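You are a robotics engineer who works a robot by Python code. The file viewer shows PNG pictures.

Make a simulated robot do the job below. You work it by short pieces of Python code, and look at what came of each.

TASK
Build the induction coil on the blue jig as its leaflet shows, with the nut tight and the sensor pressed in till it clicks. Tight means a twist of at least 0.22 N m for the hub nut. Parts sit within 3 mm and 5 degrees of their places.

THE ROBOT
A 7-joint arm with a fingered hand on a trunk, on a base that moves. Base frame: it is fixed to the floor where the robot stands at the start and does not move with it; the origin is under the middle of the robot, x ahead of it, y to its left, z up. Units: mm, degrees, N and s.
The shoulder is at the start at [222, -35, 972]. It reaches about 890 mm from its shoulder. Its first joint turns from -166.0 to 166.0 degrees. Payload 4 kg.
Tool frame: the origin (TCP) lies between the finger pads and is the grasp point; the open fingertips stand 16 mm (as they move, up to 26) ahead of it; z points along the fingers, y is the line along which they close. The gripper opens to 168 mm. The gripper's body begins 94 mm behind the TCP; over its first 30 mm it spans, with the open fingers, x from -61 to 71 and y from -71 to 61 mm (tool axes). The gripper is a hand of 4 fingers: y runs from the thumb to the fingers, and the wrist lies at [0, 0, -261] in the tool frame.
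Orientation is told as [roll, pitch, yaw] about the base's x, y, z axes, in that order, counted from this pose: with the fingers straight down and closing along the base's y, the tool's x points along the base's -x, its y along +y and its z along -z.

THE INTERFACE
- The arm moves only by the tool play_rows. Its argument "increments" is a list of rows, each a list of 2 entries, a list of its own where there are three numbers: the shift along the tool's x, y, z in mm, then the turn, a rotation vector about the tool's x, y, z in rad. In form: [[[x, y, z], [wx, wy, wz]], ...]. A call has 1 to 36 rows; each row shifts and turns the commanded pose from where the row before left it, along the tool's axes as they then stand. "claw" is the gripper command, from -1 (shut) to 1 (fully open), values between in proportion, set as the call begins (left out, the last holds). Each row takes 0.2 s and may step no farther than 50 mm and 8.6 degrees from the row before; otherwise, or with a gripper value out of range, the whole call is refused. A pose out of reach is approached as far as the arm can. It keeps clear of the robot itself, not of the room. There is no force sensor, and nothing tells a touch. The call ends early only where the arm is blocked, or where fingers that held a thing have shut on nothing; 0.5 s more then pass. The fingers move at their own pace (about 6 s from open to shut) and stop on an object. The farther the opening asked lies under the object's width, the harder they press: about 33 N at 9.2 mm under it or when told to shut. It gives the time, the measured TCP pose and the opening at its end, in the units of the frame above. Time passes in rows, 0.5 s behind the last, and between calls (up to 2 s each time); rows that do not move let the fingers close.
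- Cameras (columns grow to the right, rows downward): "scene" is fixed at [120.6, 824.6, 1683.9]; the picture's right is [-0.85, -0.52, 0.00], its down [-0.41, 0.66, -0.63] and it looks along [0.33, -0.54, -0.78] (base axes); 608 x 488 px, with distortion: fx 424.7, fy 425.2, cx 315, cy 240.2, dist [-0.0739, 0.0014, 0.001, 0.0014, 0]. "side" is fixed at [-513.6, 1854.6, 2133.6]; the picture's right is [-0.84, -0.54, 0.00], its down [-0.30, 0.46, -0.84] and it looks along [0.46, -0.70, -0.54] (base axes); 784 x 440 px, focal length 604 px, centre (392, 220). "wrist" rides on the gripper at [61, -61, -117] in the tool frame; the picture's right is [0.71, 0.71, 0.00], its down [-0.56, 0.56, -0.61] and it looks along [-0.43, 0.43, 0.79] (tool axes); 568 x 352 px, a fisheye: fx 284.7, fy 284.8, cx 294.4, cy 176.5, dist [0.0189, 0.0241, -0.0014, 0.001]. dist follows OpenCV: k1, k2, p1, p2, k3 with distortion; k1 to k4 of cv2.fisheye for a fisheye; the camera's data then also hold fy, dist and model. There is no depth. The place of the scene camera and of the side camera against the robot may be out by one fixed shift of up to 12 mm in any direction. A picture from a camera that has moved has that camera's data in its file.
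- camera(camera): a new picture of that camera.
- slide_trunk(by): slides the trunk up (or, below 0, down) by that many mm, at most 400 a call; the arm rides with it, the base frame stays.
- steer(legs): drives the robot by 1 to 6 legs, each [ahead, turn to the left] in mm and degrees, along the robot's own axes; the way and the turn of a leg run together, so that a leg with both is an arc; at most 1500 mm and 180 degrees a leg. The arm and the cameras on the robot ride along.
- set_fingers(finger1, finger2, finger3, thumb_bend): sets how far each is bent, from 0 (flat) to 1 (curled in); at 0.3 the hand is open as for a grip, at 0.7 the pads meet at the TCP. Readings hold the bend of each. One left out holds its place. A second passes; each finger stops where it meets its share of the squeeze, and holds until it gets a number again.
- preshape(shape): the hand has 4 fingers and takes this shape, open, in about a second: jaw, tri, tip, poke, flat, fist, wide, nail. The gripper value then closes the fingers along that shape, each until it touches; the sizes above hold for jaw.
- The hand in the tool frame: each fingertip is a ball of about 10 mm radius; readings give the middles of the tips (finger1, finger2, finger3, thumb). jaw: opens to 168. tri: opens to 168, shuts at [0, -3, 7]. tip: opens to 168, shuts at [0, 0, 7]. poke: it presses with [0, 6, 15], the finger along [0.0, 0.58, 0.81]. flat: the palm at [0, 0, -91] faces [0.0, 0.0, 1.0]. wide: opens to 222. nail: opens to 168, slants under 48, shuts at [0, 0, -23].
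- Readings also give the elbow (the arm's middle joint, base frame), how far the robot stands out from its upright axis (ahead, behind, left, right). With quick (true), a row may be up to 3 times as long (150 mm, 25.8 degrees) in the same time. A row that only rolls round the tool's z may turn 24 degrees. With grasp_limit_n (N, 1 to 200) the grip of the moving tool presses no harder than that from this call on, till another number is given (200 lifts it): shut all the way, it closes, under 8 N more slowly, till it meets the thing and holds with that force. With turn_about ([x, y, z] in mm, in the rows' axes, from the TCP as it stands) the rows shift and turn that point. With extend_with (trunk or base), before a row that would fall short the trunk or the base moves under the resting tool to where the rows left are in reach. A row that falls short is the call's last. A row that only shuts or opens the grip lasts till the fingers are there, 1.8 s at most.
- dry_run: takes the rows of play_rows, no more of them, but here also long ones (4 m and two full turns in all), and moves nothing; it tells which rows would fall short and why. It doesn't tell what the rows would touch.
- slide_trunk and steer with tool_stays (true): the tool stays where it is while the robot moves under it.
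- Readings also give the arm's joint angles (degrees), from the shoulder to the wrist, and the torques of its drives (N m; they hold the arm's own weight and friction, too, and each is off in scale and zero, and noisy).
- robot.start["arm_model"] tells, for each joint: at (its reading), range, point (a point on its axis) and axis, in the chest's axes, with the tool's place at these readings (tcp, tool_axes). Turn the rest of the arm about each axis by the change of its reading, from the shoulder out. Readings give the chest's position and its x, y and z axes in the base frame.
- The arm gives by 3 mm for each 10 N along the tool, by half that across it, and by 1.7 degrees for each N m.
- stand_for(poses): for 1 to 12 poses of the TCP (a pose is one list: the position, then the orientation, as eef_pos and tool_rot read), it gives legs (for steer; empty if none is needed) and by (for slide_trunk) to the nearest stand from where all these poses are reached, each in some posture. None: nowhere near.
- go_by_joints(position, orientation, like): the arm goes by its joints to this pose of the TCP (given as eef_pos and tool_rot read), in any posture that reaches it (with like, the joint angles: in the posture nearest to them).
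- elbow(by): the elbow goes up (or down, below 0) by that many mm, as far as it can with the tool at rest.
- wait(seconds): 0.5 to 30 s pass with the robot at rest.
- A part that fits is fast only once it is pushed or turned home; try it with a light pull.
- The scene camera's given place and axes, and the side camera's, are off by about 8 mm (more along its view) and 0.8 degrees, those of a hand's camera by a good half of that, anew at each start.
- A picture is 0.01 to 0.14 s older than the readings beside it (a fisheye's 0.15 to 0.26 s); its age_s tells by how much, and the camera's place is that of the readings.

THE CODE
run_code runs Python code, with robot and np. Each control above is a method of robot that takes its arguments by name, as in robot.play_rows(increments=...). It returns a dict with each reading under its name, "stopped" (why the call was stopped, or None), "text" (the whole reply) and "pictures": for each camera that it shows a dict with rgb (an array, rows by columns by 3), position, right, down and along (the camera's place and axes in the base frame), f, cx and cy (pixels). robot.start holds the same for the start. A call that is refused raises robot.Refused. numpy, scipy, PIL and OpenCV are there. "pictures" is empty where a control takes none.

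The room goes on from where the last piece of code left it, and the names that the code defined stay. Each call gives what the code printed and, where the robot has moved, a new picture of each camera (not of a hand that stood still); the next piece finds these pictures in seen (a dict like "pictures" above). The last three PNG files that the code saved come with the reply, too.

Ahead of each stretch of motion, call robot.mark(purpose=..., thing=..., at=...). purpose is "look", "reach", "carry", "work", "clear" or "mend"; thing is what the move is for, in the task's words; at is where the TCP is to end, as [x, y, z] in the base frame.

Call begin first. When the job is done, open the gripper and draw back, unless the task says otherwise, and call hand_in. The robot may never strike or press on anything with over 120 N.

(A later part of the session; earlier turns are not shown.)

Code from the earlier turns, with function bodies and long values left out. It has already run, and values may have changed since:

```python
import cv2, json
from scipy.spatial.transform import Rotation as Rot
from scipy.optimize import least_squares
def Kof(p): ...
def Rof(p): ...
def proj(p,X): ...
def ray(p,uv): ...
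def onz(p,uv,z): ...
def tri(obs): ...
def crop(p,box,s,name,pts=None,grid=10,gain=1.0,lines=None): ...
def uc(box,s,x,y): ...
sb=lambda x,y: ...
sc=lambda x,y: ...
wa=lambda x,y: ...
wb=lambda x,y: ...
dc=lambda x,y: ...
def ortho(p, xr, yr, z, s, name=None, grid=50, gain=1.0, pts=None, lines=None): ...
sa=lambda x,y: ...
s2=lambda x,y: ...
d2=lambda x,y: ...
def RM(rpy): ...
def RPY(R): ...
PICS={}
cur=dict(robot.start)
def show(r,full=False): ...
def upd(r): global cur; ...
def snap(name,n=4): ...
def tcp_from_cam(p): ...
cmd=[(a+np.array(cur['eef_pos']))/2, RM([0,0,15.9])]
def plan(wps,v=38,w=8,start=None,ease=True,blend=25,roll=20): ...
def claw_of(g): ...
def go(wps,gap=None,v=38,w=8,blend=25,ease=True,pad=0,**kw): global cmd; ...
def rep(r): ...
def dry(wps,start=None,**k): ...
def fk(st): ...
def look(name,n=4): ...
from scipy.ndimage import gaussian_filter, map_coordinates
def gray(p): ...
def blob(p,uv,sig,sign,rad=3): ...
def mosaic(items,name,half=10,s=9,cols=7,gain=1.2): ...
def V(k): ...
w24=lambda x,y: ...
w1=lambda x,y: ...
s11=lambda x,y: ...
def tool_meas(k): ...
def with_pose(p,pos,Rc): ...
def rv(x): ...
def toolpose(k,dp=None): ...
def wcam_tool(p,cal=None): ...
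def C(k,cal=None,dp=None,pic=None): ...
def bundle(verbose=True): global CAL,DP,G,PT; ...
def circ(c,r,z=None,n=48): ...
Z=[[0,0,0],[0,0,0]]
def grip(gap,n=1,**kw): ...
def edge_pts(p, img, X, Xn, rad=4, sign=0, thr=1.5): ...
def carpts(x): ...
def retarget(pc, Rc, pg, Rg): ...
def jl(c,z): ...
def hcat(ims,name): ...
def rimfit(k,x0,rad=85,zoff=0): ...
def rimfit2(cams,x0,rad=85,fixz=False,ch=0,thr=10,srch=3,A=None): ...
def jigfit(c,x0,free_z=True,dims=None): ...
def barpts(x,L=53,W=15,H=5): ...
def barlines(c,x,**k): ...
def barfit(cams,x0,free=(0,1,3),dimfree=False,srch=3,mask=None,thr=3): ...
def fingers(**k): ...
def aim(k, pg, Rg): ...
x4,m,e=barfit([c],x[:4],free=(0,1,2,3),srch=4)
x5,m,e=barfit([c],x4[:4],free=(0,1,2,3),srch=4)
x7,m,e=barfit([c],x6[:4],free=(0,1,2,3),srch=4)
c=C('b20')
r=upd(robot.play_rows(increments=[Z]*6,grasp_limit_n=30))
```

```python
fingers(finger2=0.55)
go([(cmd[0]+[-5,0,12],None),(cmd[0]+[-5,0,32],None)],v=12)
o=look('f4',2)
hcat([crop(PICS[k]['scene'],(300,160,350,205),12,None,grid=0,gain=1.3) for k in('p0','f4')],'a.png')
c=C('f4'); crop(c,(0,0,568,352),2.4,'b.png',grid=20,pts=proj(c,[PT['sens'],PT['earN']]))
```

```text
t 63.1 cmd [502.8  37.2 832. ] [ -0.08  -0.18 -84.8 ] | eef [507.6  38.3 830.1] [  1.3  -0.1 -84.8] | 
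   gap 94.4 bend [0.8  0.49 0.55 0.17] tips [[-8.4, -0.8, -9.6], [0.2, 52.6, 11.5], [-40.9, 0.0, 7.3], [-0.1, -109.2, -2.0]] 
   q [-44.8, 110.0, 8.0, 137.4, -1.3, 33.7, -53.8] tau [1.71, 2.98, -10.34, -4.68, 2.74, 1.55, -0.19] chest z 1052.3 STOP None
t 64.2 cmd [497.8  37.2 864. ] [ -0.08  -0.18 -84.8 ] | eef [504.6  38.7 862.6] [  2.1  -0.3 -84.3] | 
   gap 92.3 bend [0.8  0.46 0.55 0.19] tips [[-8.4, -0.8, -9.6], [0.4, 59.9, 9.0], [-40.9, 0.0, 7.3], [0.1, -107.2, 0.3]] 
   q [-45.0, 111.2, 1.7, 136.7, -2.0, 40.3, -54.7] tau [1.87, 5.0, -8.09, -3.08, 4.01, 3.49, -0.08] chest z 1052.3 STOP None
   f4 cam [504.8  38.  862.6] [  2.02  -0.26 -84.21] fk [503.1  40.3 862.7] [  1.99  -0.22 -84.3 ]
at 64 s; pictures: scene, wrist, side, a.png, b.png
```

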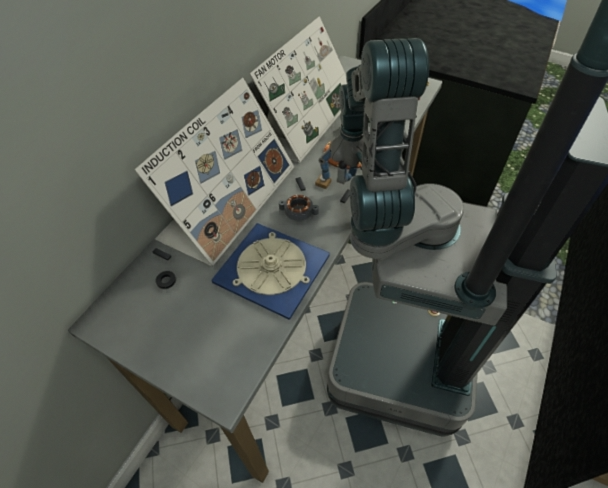

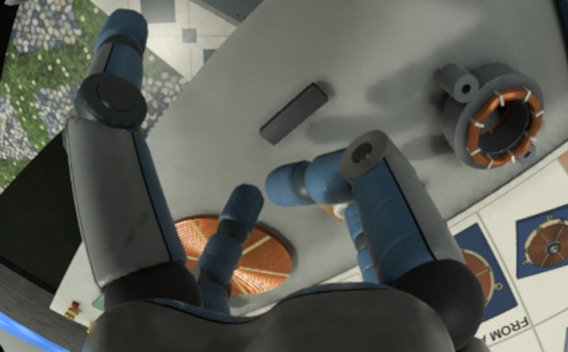

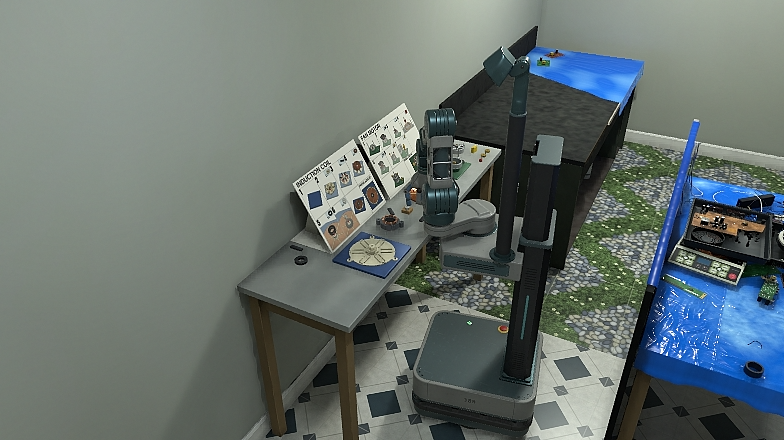

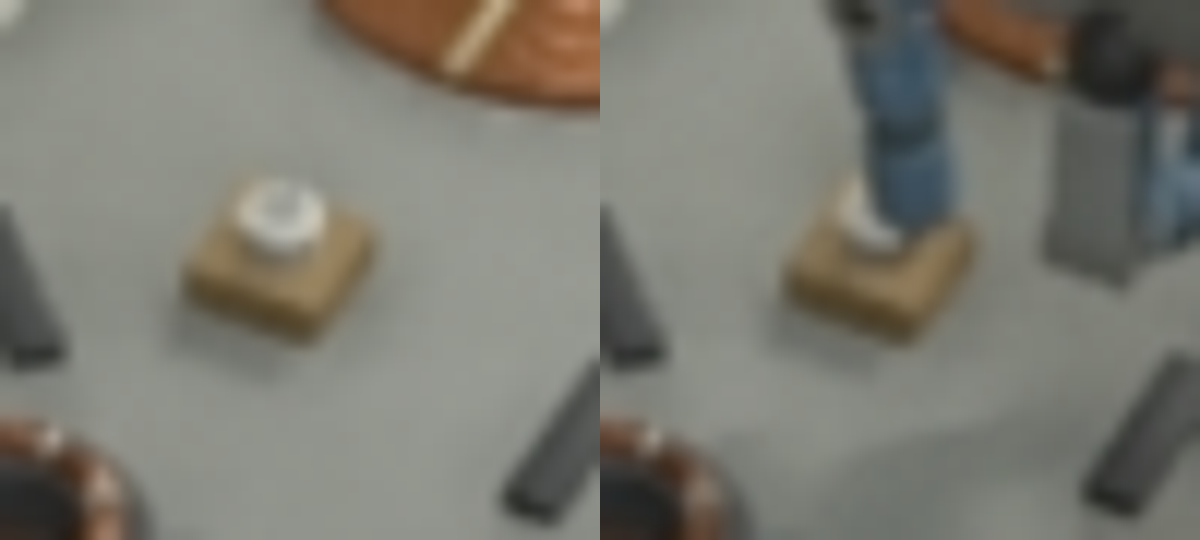

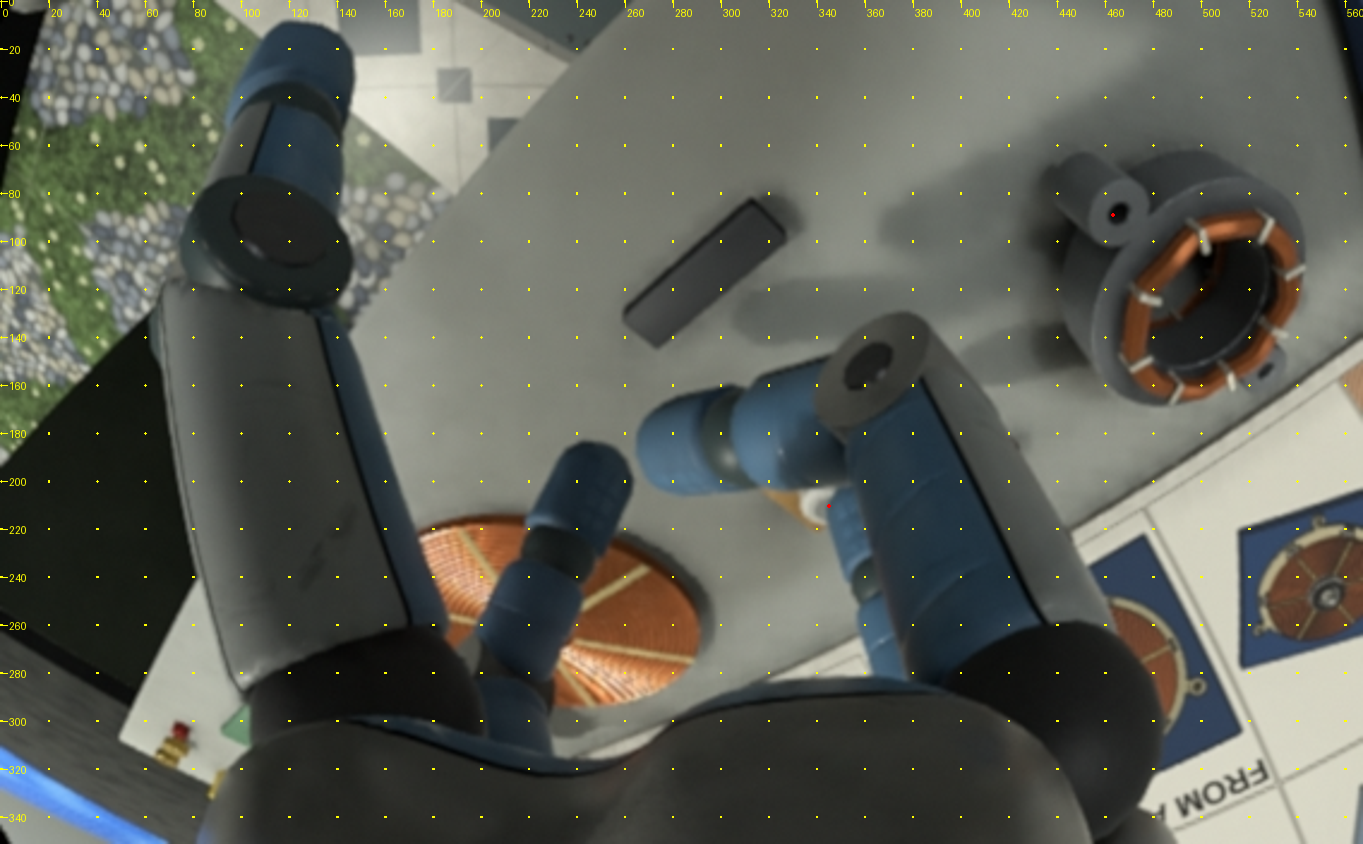

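```python
go([(cmd[0]+[22,0,0],None)],v=12)
fingers(thumb_bend=0.5,finger1=1.0)
o=look('f5',2)
```

```text
t 65.1 cmd [519.8  37.2 864. ] [ -0.08  -0.18 -84.8 ] | eef [520.5  37.8 863.5] [  0.4  -0.2 -84.8] | 
   gap 107.0 bend [0.8  0.46 0.55 0.07] tips [[-8.4, -0.8, -9.6], [0.4, 59.9, 9.0], [-40.9, 0.0, 7.3], [-0.4, -121.8, -10.9]] 
   q [-44.2, 106.3, 4.0, 133.3, -0.3, 42.3, -51.3] tau [0.77, 0.33, -9.31, -7.07, 0.52, 0.53, -0.04] chest z 1052.3 STOP None
t 66.4 cmd [519.8  37.2 864. ] [ -0.08  -0.18 -84.8 ] | eef [520.5  37.2 864.2] [  0.1   0.  -84.9] | 
   gap 58.8 bend [0.93 0.46 0.55 0.5 ] tips [[-23.8, 0.5, -35.3], [0.4, 59.9, 9.0], [-40.9, 0.0, 7.3], [0.1, -55.2, 8.2]] 
   q [-44.0, 106.0, 4.2, 133.1, 0.0, 42.5, -51.3] tau [0.12, 0.19, -9.72, -7.25, -0.04, -0.07, -0.09] chest z 1052.3 STOP None
   f5 cam [520.4  37.8 864.1] [ -0.04  -0.08 -84.79] fk [519.8  38.4 864.5] [  0.13  -0.16 -84.81]
at 66 s; pictures: scene, wrist, side
```

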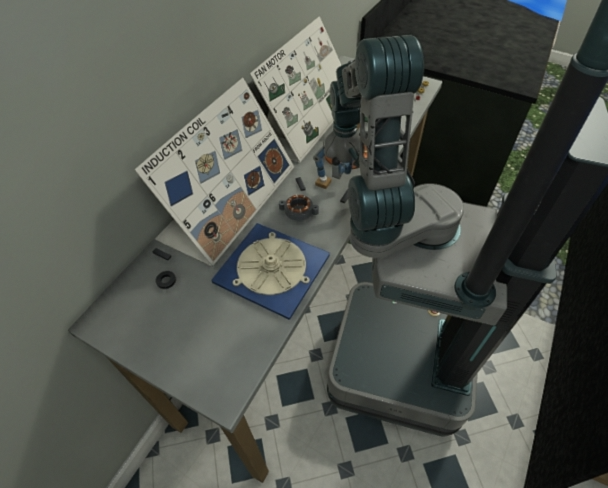

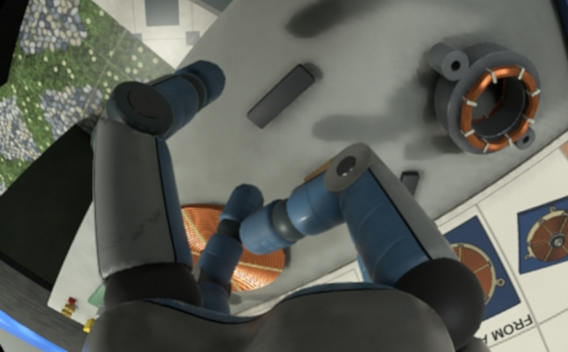

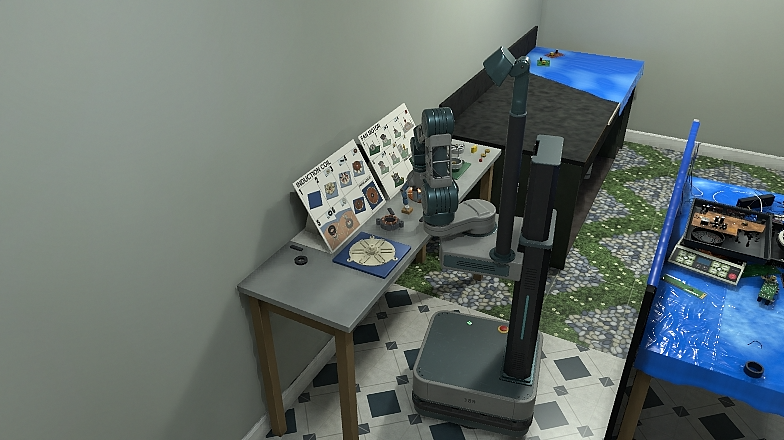

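```python
obs={'b11':[(346,145.8),(354,154.5),(288,202.3),(280,196),(343,133),(280.5,182)],'b12':[(346.5,144),(354.5,153.5),(290,201.5),(282.5,193.5),(350,138.5),(289,184),(357,147)]}
def boxp(x,W,H):
    L=52; P_=np.array([[L/2,H/2,W/2],[L/2,-H/2,W/2],[-L/2,-H/2,W/2],[-L/2,H/2,W/2],[L/2,H/2,-W/2],[-L/2,H/2,-W/2],[L/2,-H/2,-W/2]])
    return x[:3]+Rot.from_euler('xz',[x[4],x[3]],degrees=True).apply(P_)
def res(y):
    return np.concatenate([(proj(C(k),boxp(y[2+5*i:7+5*i],y[0],y[1]))[:len(u)]-u).ravel() for i,(k,u) in enumerate(obs.items())])
s=least_squares(res,[15,5,510,38,808,93,0,507,38,808,93,-20]); print(s.x.round(2),np.abs(s.fun).max())
# flat views: width of the dark side face
for k in('b4','b5','b18'):
    c=C(k); xx,_,_=barfit([c],{'b4':x4,'b5':x5,'b18':x7}[k][:4],free=(0,1,2,3),srch=3)
    B=barpts(xx[:6],52,15,5); t=np.linspace(.15,.85,30)[:,None]; hs=np.arange(-3,11,.25)
    prof=[map_coordinates(gray(c),proj(c,B[0]+t*(B[1]-B[0])+[0,0,h]).T[::-1],order=3).mean() for h in hs]; g=np.gradient(prof); print(k,hs[g.argmin()],hs[g.argmax()])
hcat([crop(V('b1'),(200,120,400,290),4,None,grid=20,gain=1.6),crop(V('f5'),(200,130,380,300),4,None,grid=20,gain=1.6)],'a.png')
crop(PICS['b1']['side'],(400,165,450,220),16,'b.png',grid=0,gain=1.4)
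crop(V('f4'),(215,150,335,230),10,'c.png',grid=0,gain=1.6)
```

```text
[ 14.21   7.12 513.11  36.09 802.99  92.99  -0.65 510.19  36.49 803.1   93.26 -23.09] 0.5537897508829985
b4 -0.25 5.0
b5 -0.25 5.25
b18 -0.25 5.25
at 66 s; pictures: a.png, b.png, c.png
```

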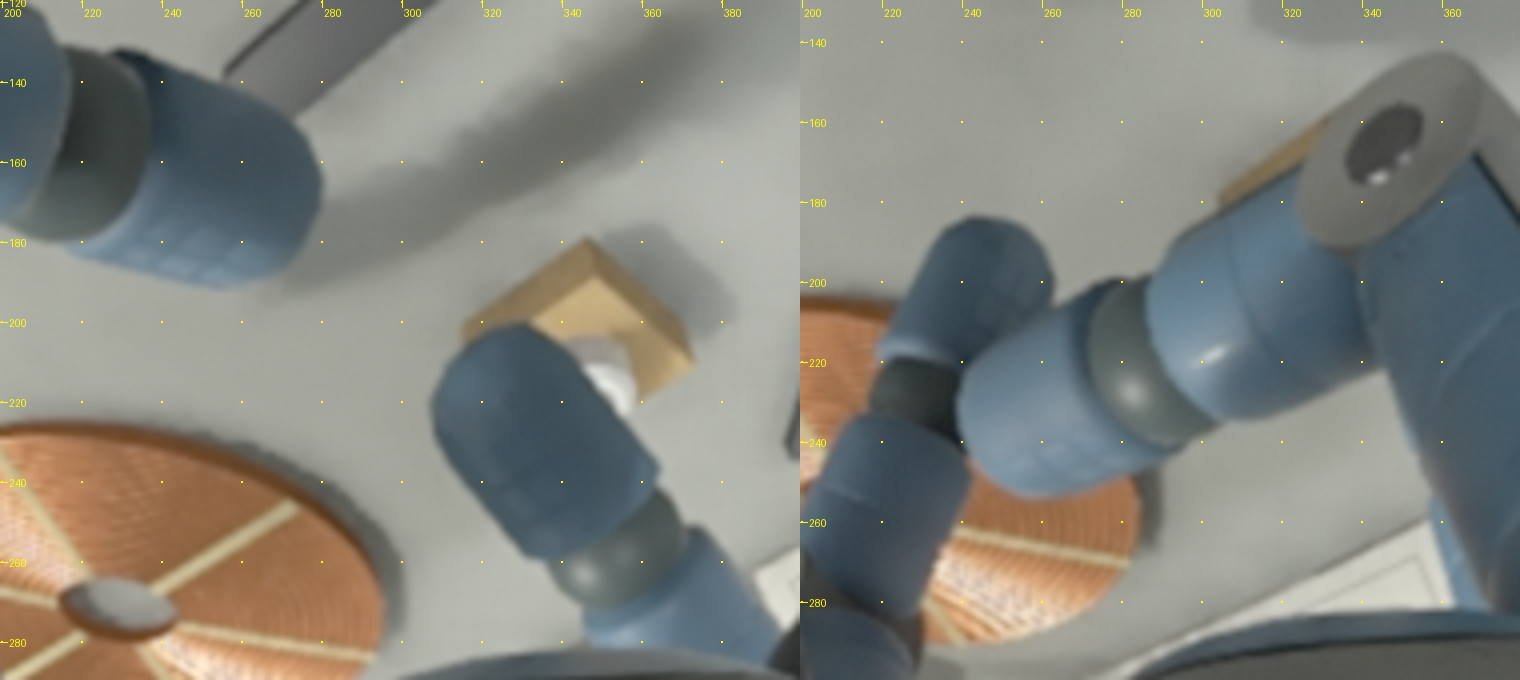

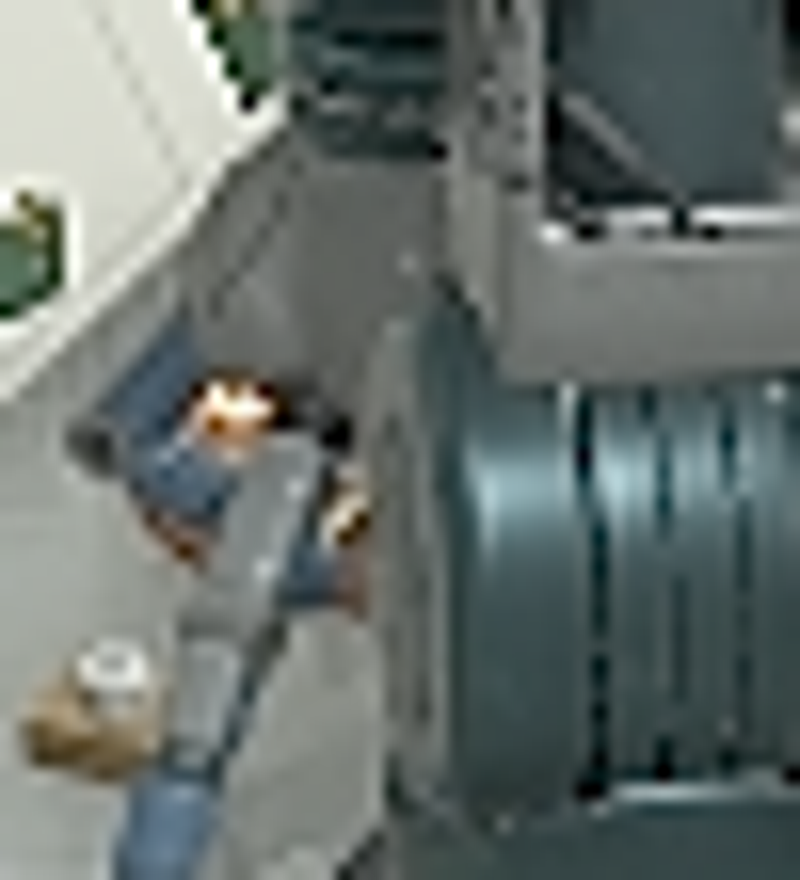

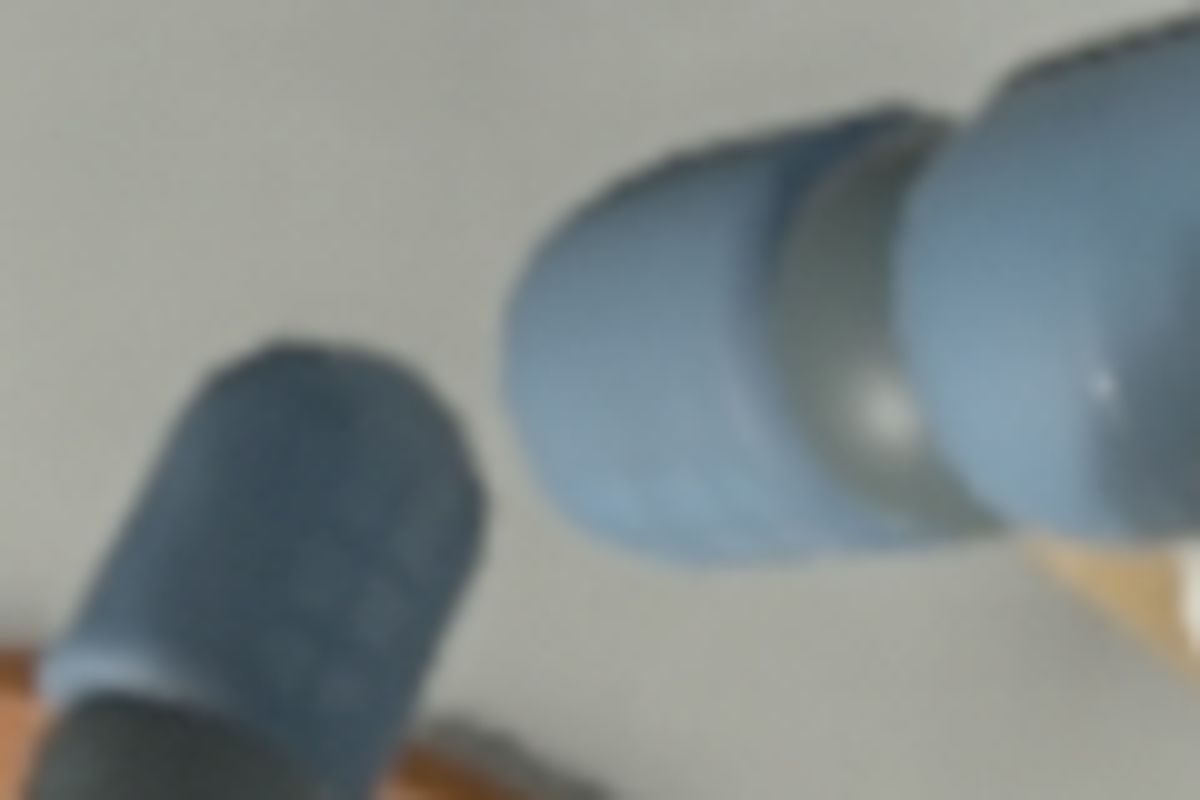

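```python
robot.mark(purpose='reach',thing='ferrite bar',at=[503,38,789])
r=upd(robot.preshape(shape='nail')); rep(r)
grip(20,n=2)
fingers(finger1=1.0,finger3=1.0)
go([([506,37.2,845],None)],v=4.5,pad=1)
o=look('n1',3)
def ik2(t,b=(38,-108)):
    r=max(t[:2],key=abs); return r
def ang(r,z,b=(38,-108),l1=68,l2=60.2):
    d=np.hypot(r-b[0],z-b[1]); psi=np.arccos(np.clip((d*d-l1*l1-l2*l2)/(2*l1*l2),-1,1)); phi=np.arctan2(r-b[0],z-b[1])+np.arctan2(l2*np.sin(psi),l1+l2*np.cos(psi)); return np.degrees([phi,psi]).round(1)
def angs(): 
    t=cur['fingertips']; return [ang(t[0][0],t[0][2]),ang(t[1][1],t[1][2]),ang(-t[2][0],t[2][2]),ang(-t[3][1],t[3][2])]
print(angs(),ang(-8.4,-9.6),ang(9.6,7))
crop(V('n1'),(100,40,480,320),3.4,'a.png',grid=20,gain=1.4)
```

```text
t 67.3 cmd [519.8  37.2 864. ] [ -0.08  -0.18 -84.8 ] | eef [520.5  37.2 864.2] [  0.1   0.  -84.9] | 
   gap 167.5 bend [0.15 0.3  0.12 0.3 ] tips [[112.9, 0.0, -5.3], [0.0, 92.5, 8.1], [-115.4, 0.1, -5.5], [0.8, -90.4, 8.4]] 
   q [-44.0, 106.0, 4.2, 133.1, 0.0, 42.5, -51.3] tau [0.32, 0.28, -9.9, -7.44, -0.12, 0.02, -0.09] chest z 1052.3 STOP None
t 70.2 cmd [519.8  37.2 864. ] [ -0.08  -0.18 -84.8 ] | eef [520.5  37.2 864.2] [  0.1   0.  -84.9] | 
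   gap 20.0 bend [0.07 0.75 0.07 0.51] tips [[121.2, 0.0, -9.7], [-0.1, 16.7, -26.3], [-121.6, -0.7, -10.0], [-0.2, -17.0, -26.1]] 
   q [-44.0, 106.0, 4.2, 133.1, 0.0, 42.5, -51.3] tau [0.23, 0.16, -9.68, -7.3, -0.06, -0.05, -0.1] chest z 1052.3 STOP None
t 71.5 cmd [519.8  37.2 864. ] [ -0.08  -0.18 -84.8 ] | eef [520.5  37.2 864.2] [  0.1   0.  -84.9] | 
   gap 68.9 bend [0.39 0.73 0.38 0.5 ] tips [[72.0, -0.1, 15.0], [-0.4, 18.8, -23.8], [-74.6, 0.9, 14.5], [-0.5, -18.7, -23.1]] 
   q [-44.0, 106.0, 4.2, 133.1, 0.0, 42.5, -51.3] tau [0.15, 0.23, -9.76, -7.3, -0.07, -0.04, -0.11] chest z 1052.3 STOP None
t 73.4 cmd [506.   37.2 845. ] [ -0.08  -0.18 -84.8 ] | eef [506.3  37.8 846.3] [  0.1   0.  -84.9] | 
   gap 22.0 bend [0.71 0.73 0.71 0.5 ] tips [[5.4, 0.7, 8.4], [-0.4, 18.8, -23.8], [-7.4, 0.2, 6.6], [-0.5, -18.7, -23.1]] 
   q [-44.1, 108.4, 5.6, 136.4, 0.0, 37.8, -53.5] tau [0.34, -0.02, -9.45, -7.13, 0.04, 0.04, -0.08] chest z 1052.3 STOP None
   n1 cam [506.4  36.9 844.7] [  0.11  -0.06 -84.8 ] fk [505.   38.3 845.6] [  0.12  -0.17 -84.91]
[array([ 2.6, 39. ]), array([31.1, 95.5]), array([ 6. , 44.7]), array([30.8, 94.7])] [ 4.6 64. ] [ 7.2 45.1]
at 73 s; pictures: scene, wrist, side, a.png
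```

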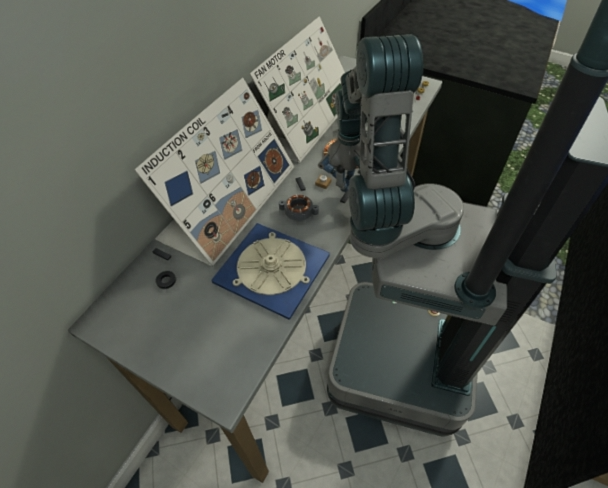

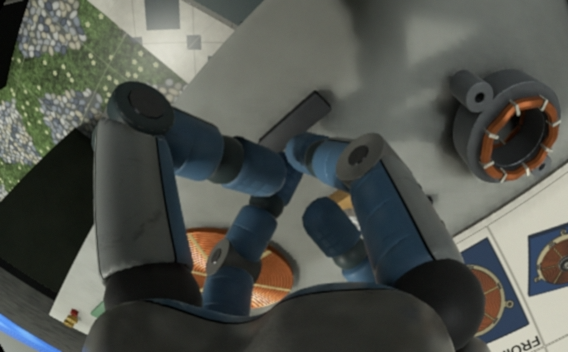

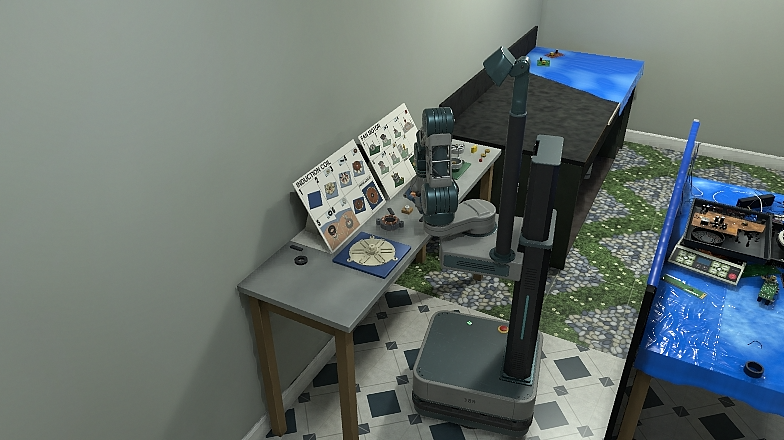

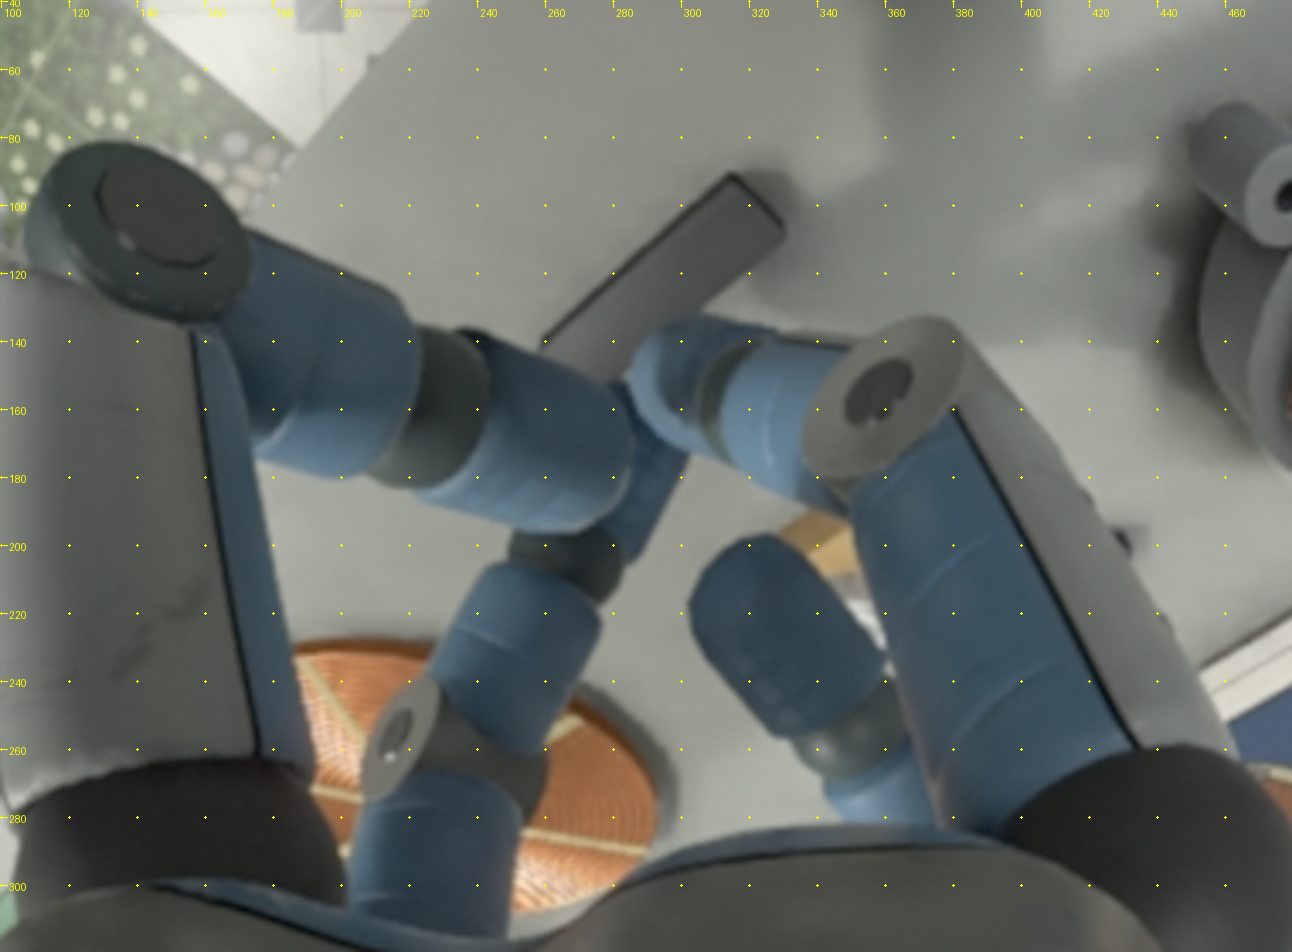

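```python
go([([505,37.2,840],None)],v=2)
print(angs())
```

```text
t 74.4 cmd [505.   37.2 840. ] [ -0.08  -0.18 -84.8 ] | eef [503.9  37.  840.4] [  0.1   0.  -84.9] | 
   gap 22.0 bend [0.71 0.73 0.71 0.5 ] tips [[5.4, 0.7, 8.4], [-0.4, 18.8, -23.8], [-7.4, 0.2, 6.6], [-0.5, -18.7, -23.1]] 
   q [-44.0, 108.2, 6.6, 136.7, 0.0, 36.6, -53.5] tau [0.54, 0.07, -9.88, -6.41, -0.06, -0.13, -0.08] chest z 1052.3 STOP None
[array([ 2.6, 39. ]), array([31.1, 95.5]), array([ 6. , 44.7]), array([30.8, 94.7])]
at 74 s; pictures: scene, wrist, side
```

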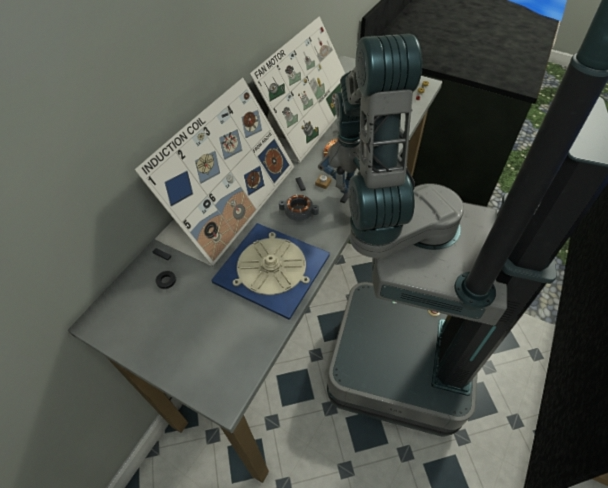

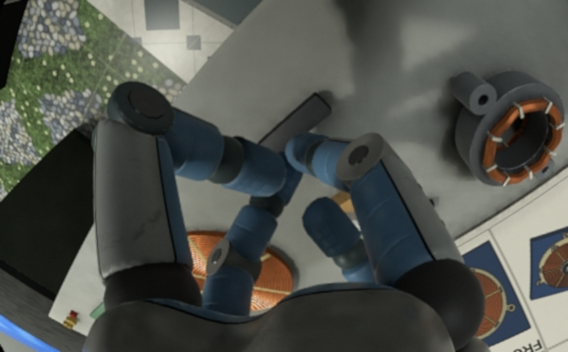

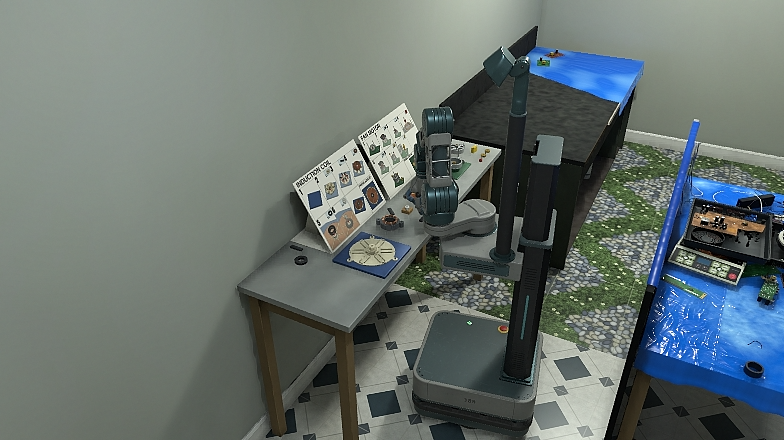

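```python
fingers(finger1=0.0,finger3=1.0)
def RT(yaw,tilt): return RM([0,0,yaw])@rv([0,tilt,0])
print(RT(-85,6)@[124,0,0])
go([([504,37.2,842],RT(-84.8,6))],w=.8)
print(angs()); o=look('n2',3)
crop(V('n2'),(100,40,480,320),3.4,'a.png',grid=20,gain=1.4)
```

```text
t 75.7 cmd [505.   37.2 840. ] [ -0.08  -0.18 -84.8 ] | eef [503.9  36.9 840.6] [  0.1   0.  -84.9] | 
   gap 58.1 bend [0.46 0.73 0.84 0.5 ] tips [[57.9, 0.3, 16.3], [-0.4, 18.8, -23.8], [18.3, -0.2, -13.8], [-0.2, -20.3, -22.9]] 
   q [-44.0, 108.3, 6.5, 136.7, 0.0, 36.6, -53.5] tau [0.18, 0.24, -9.72, -6.66, -0.08, 0.0, -0.11] chest z 1052.3 STOP None
[-10.74810851 122.85144247  12.96152945]
t 77.9 cmd [504.   37.2 842. ] [  0.    6.  -84.8] | eef [504.6  37.1 841.6] [ -0.2   5.9 -84.8] | 
   gap 113.2 bend [0.   0.73 1.   0.5 ] tips [[126.5, 0.4, -15.1], [-0.4, 18.8, -23.8], [23.8, 0.4, -51.3], [-0.2, -20.3, -22.9]] 
   q [-39.8, 109.4, 8.4, 134.3, -4.1, 42.4, -56.3] tau [0.55, -0.03, -9.89, -6.81, -0.3, 0.29, -0.08] chest z 1052.3 STOP None
[array([43.6,  0. ]), array([31.1, 95.5]), array([-2.2, 98.5]), array([31.9, 94.9])]
   n2 cam [504.4  37.8 840.2] [ -0.09   6.03 -84.75] fk [503.3  39.  841.4] [ -0.08   6.   -84.78]
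at 78 s; pictures: scene, wrist, side, a.png
```

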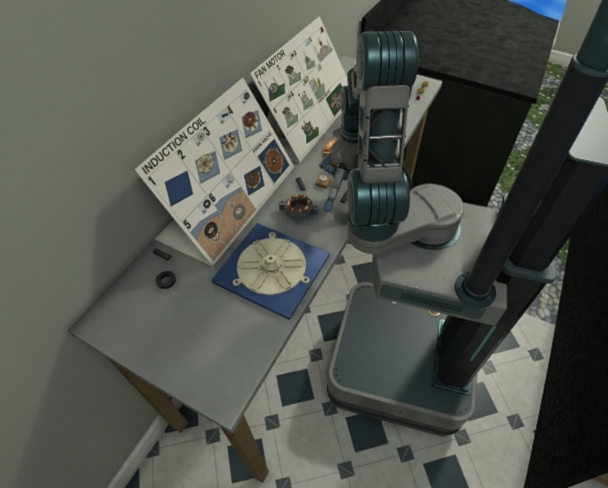

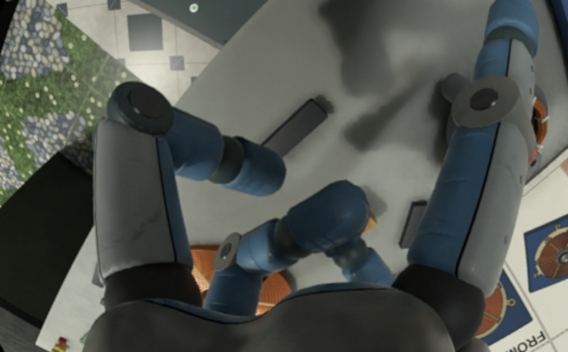

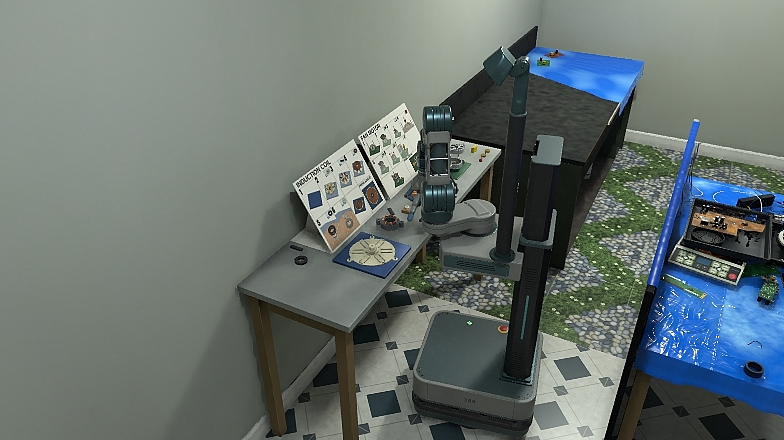

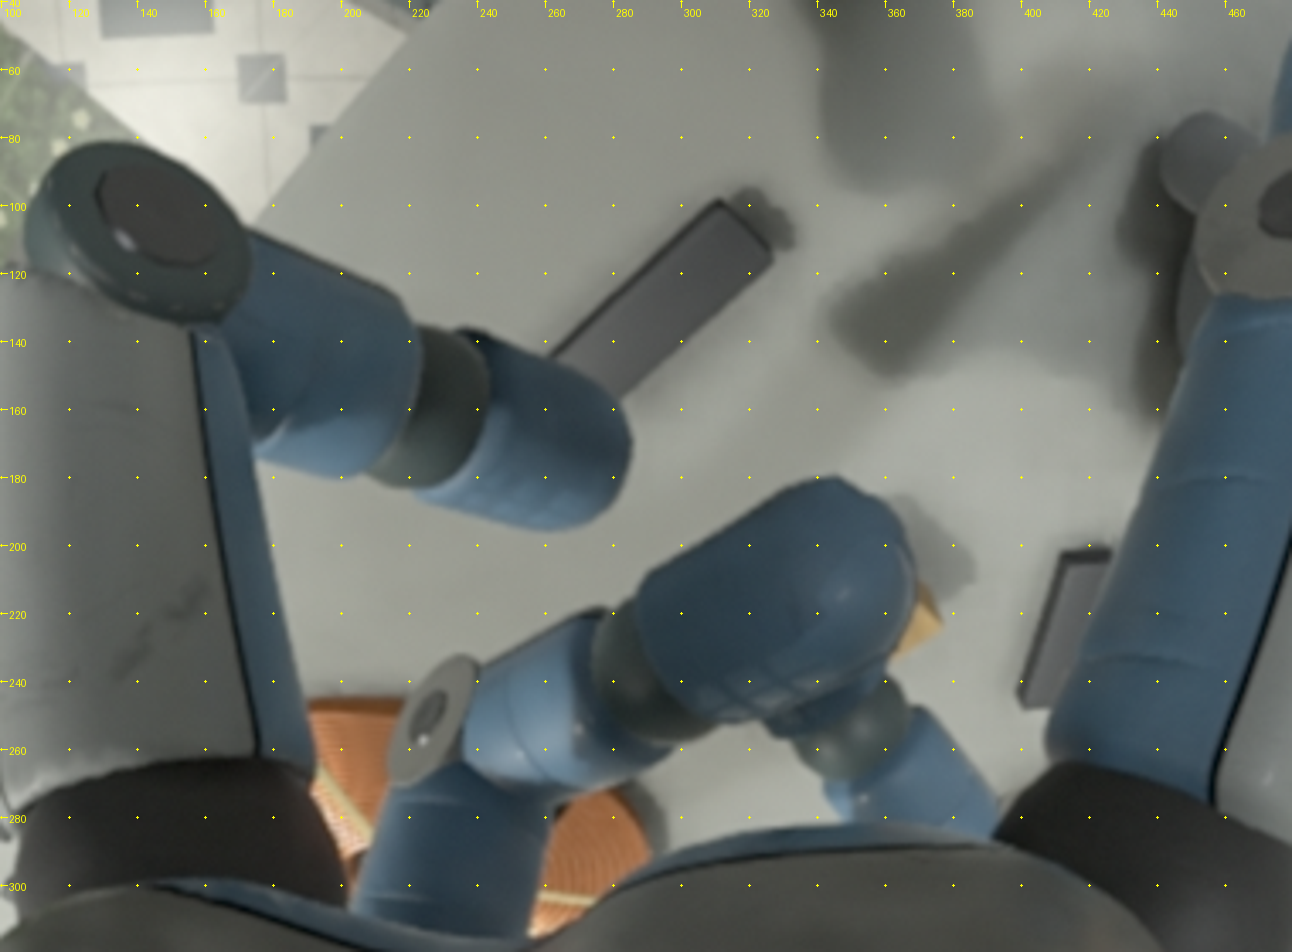

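```python
from matplotlib.path import Path as MPath
```

```text
Traceback (most recent call last):
  File "code54", line 2, in <module>
    from matplotlib.path import Path as MPath
ModuleNotFoundError: No module named 'matplotlib'
at 78 s; pictures: none, as the robot has not moved
```

```python
NM=np.ones((352,568),np.uint8)
for poly in ([(80,70),(170,78),(222,128),(245,132),(278,149),(290,165),(288,186),(275,199),(240,199),(200,190),(195,352),(80,352)],
             [(210,232),(272,213),(288,203),(330,178),(348,176),(367,193),(372,235),(400,270),(400,352),(190,352)],
             [(485,0),(568,0),(568,352),(400,352),(405,255),(445,90)]):
    cv2.fillPoly(NM,[np.array(poly,np.int32)],0)
nmask=lambda q:NM[np.clip(q[:,1].round().astype(int),0,351),np.clip(q[:,0].round().astype(int),0,567)]>0
c=C('n2'); xb,m,e=barfit([c],[503.2,38.5,801,95.1],free=(0,1,3),srch=4,mask=nmask); print(xb.round(2),m,e)
PIN=np.array([0,-2.5,-23.3])
Rg=RT(xb[3]-180,6); pg=np.r_[xb[:2],811.0]-Rg@PIN
pg,Rg=aim('n2',pg,Rg); print(pg)
go([(pg+[0,0,14],Rg),(pg,None)],v=10,blend=6,grasp_limit_n=8)
o=look('n3',3); c=C('n3')
xb,m,e=barfit([c],xb[:4],free=(0,1,2,3),srch=5,mask=nmask); p,R=toolpose('n3'); print(xb.round(2),m,e,R.T@(xb[:3]-p),p+R@PIN)
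crop(c,(200,100,400,260),6,'a.png',grid=20,gain=1.4,lines=barlines(c,xb[:6],L=52))
```

```text
[501.73  38.77 801.    94.86   0.     0.    52.    15.     5.  ] 37 0.1007709404564929
[504.09246092  40.40374919 788.68219898]
t 79.7 cmd [504.1  40.4 788.7] [  0.12   6.02 -85.16] | eef [504.   39.9 787.5] [  0.4   6.2 -85.2] | 
   gap 117.2 bend [0.   0.73 1.   0.5 ] tips [[131.2, -0.2, -19.5], [-0.4, 18.8, -23.8], [23.8, 0.4, -51.3], [-0.2, -20.3, -22.9]] 
   q [-38.9, 108.7, 18.2, 136.4, -4.1, 30.5, -56.8] tau [0.26, 0.1, -11.22, -5.13, -0.2, 0.06, -0.1] chest z 1052.3 STOP None
   n3 cam [504.2  40.3 788.7] [  0.3    6.2  -85.18] fk [503.8  42.1 788.1] [  0.35   6.24 -85.17]
[501.09  38.93 800.91  94.51   0.     0.    52.    15.     5.  ] 21 0.10308859517393411 [ -0.50816288  -2.93728958 -12.97985613] [501.51285833  38.35265977 811.2294901 ]
at 80 s; pictures: scene, wrist, side, a.png
```

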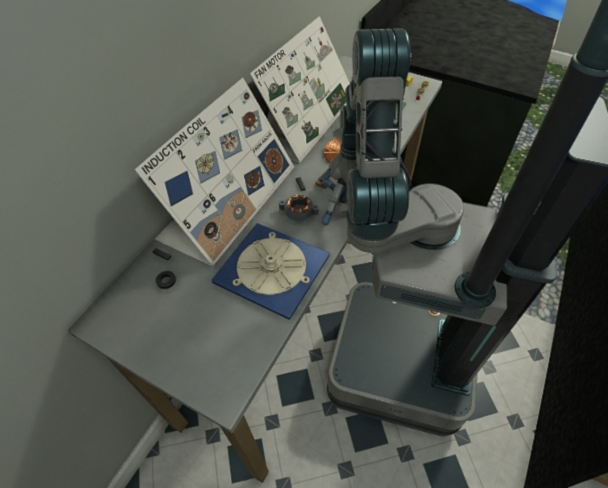

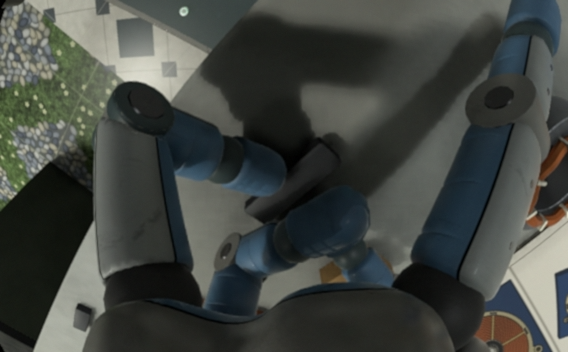

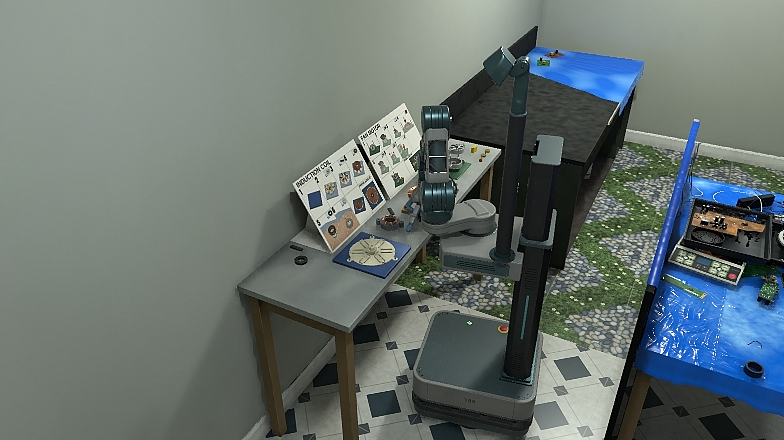

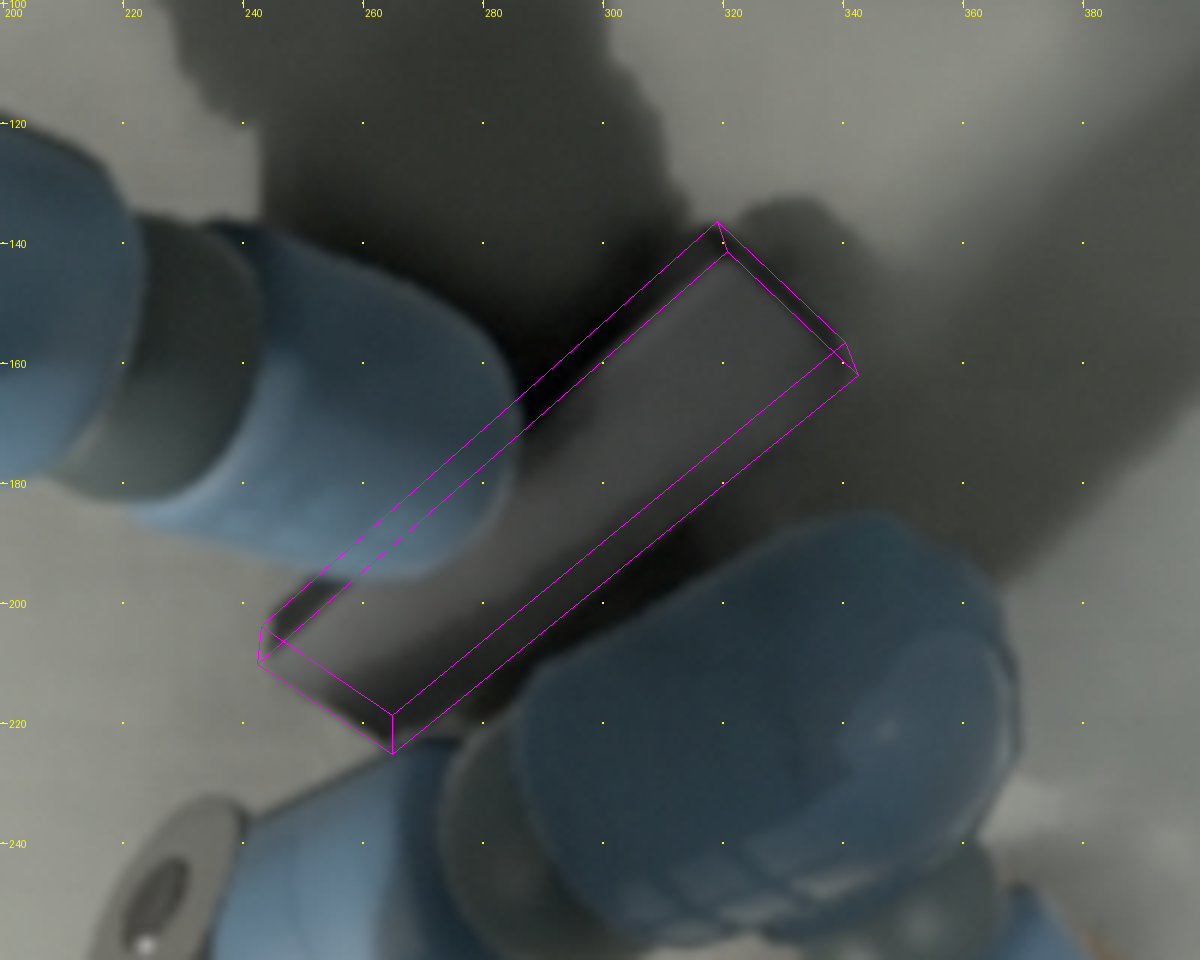

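```python
go([(cmd[0]+[0,0,-1.5],None)],v=2)
fingers(finger2=0.975); print(angs())
o=look('n4',3); c=C('n4')
crop(c,(200,100,400,260),6,'a.png',grid=20,gain=1.6)
```

```text
t 80.1 cmd [504.1  40.4 787.2] [  0.12   6.02 -85.16] | eef [503.7  41.5 787.8] [  0.3   6.2 -85.1] | 
   gap 117.2 bend [0.   0.73 1.   0.5 ] tips [[131.2, -0.2, -19.5], [-0.4, 18.8, -23.8], [23.8, 0.4, -51.3], [0.2, -19.0, -24.4]] 
   q [-38.9, 108.7, 18.3, 136.4, -4.1, 30.4, -56.8] tau [0.55, -0.12, -11.34, -5.0, -0.28, -0.1, -0.12] chest z 1052.4 STOP None
t 80.9 cmd [504.1  40.4 787.2] [  0.12   6.02 -85.16] | eef [503.9  41.5 788. ] [  0.5   6.2 -85.2] | 
   gap 117.2 bend [0.   0.75 1.   0.5 ] tips [[131.2, -0.2, -19.5], [0.0, 16.2, -23.2], [23.8, 0.4, -51.3], [-0.2, -18.7, -22.7]] 
   q [-38.9, 108.7, 18.3, 136.4, -4.1, 30.4, -56.8] tau [0.31, 0.32, -10.7, -4.57, -0.13, 0.17, -0.09] chest z 1052.3 STOP None
[array([46.5,  0. ]), array([28.9, 94.1]), array([-2.2, 98.5]), array([30.6, 94.2])]
   n4 cam [504.1  41.1 788.5] [  0.35   6.32 -85.21] fk [503.8  42.1 787.6] [  0.36   6.24 -85.17]
at 81 s; pictures: scene, wrist, side, a.png
```

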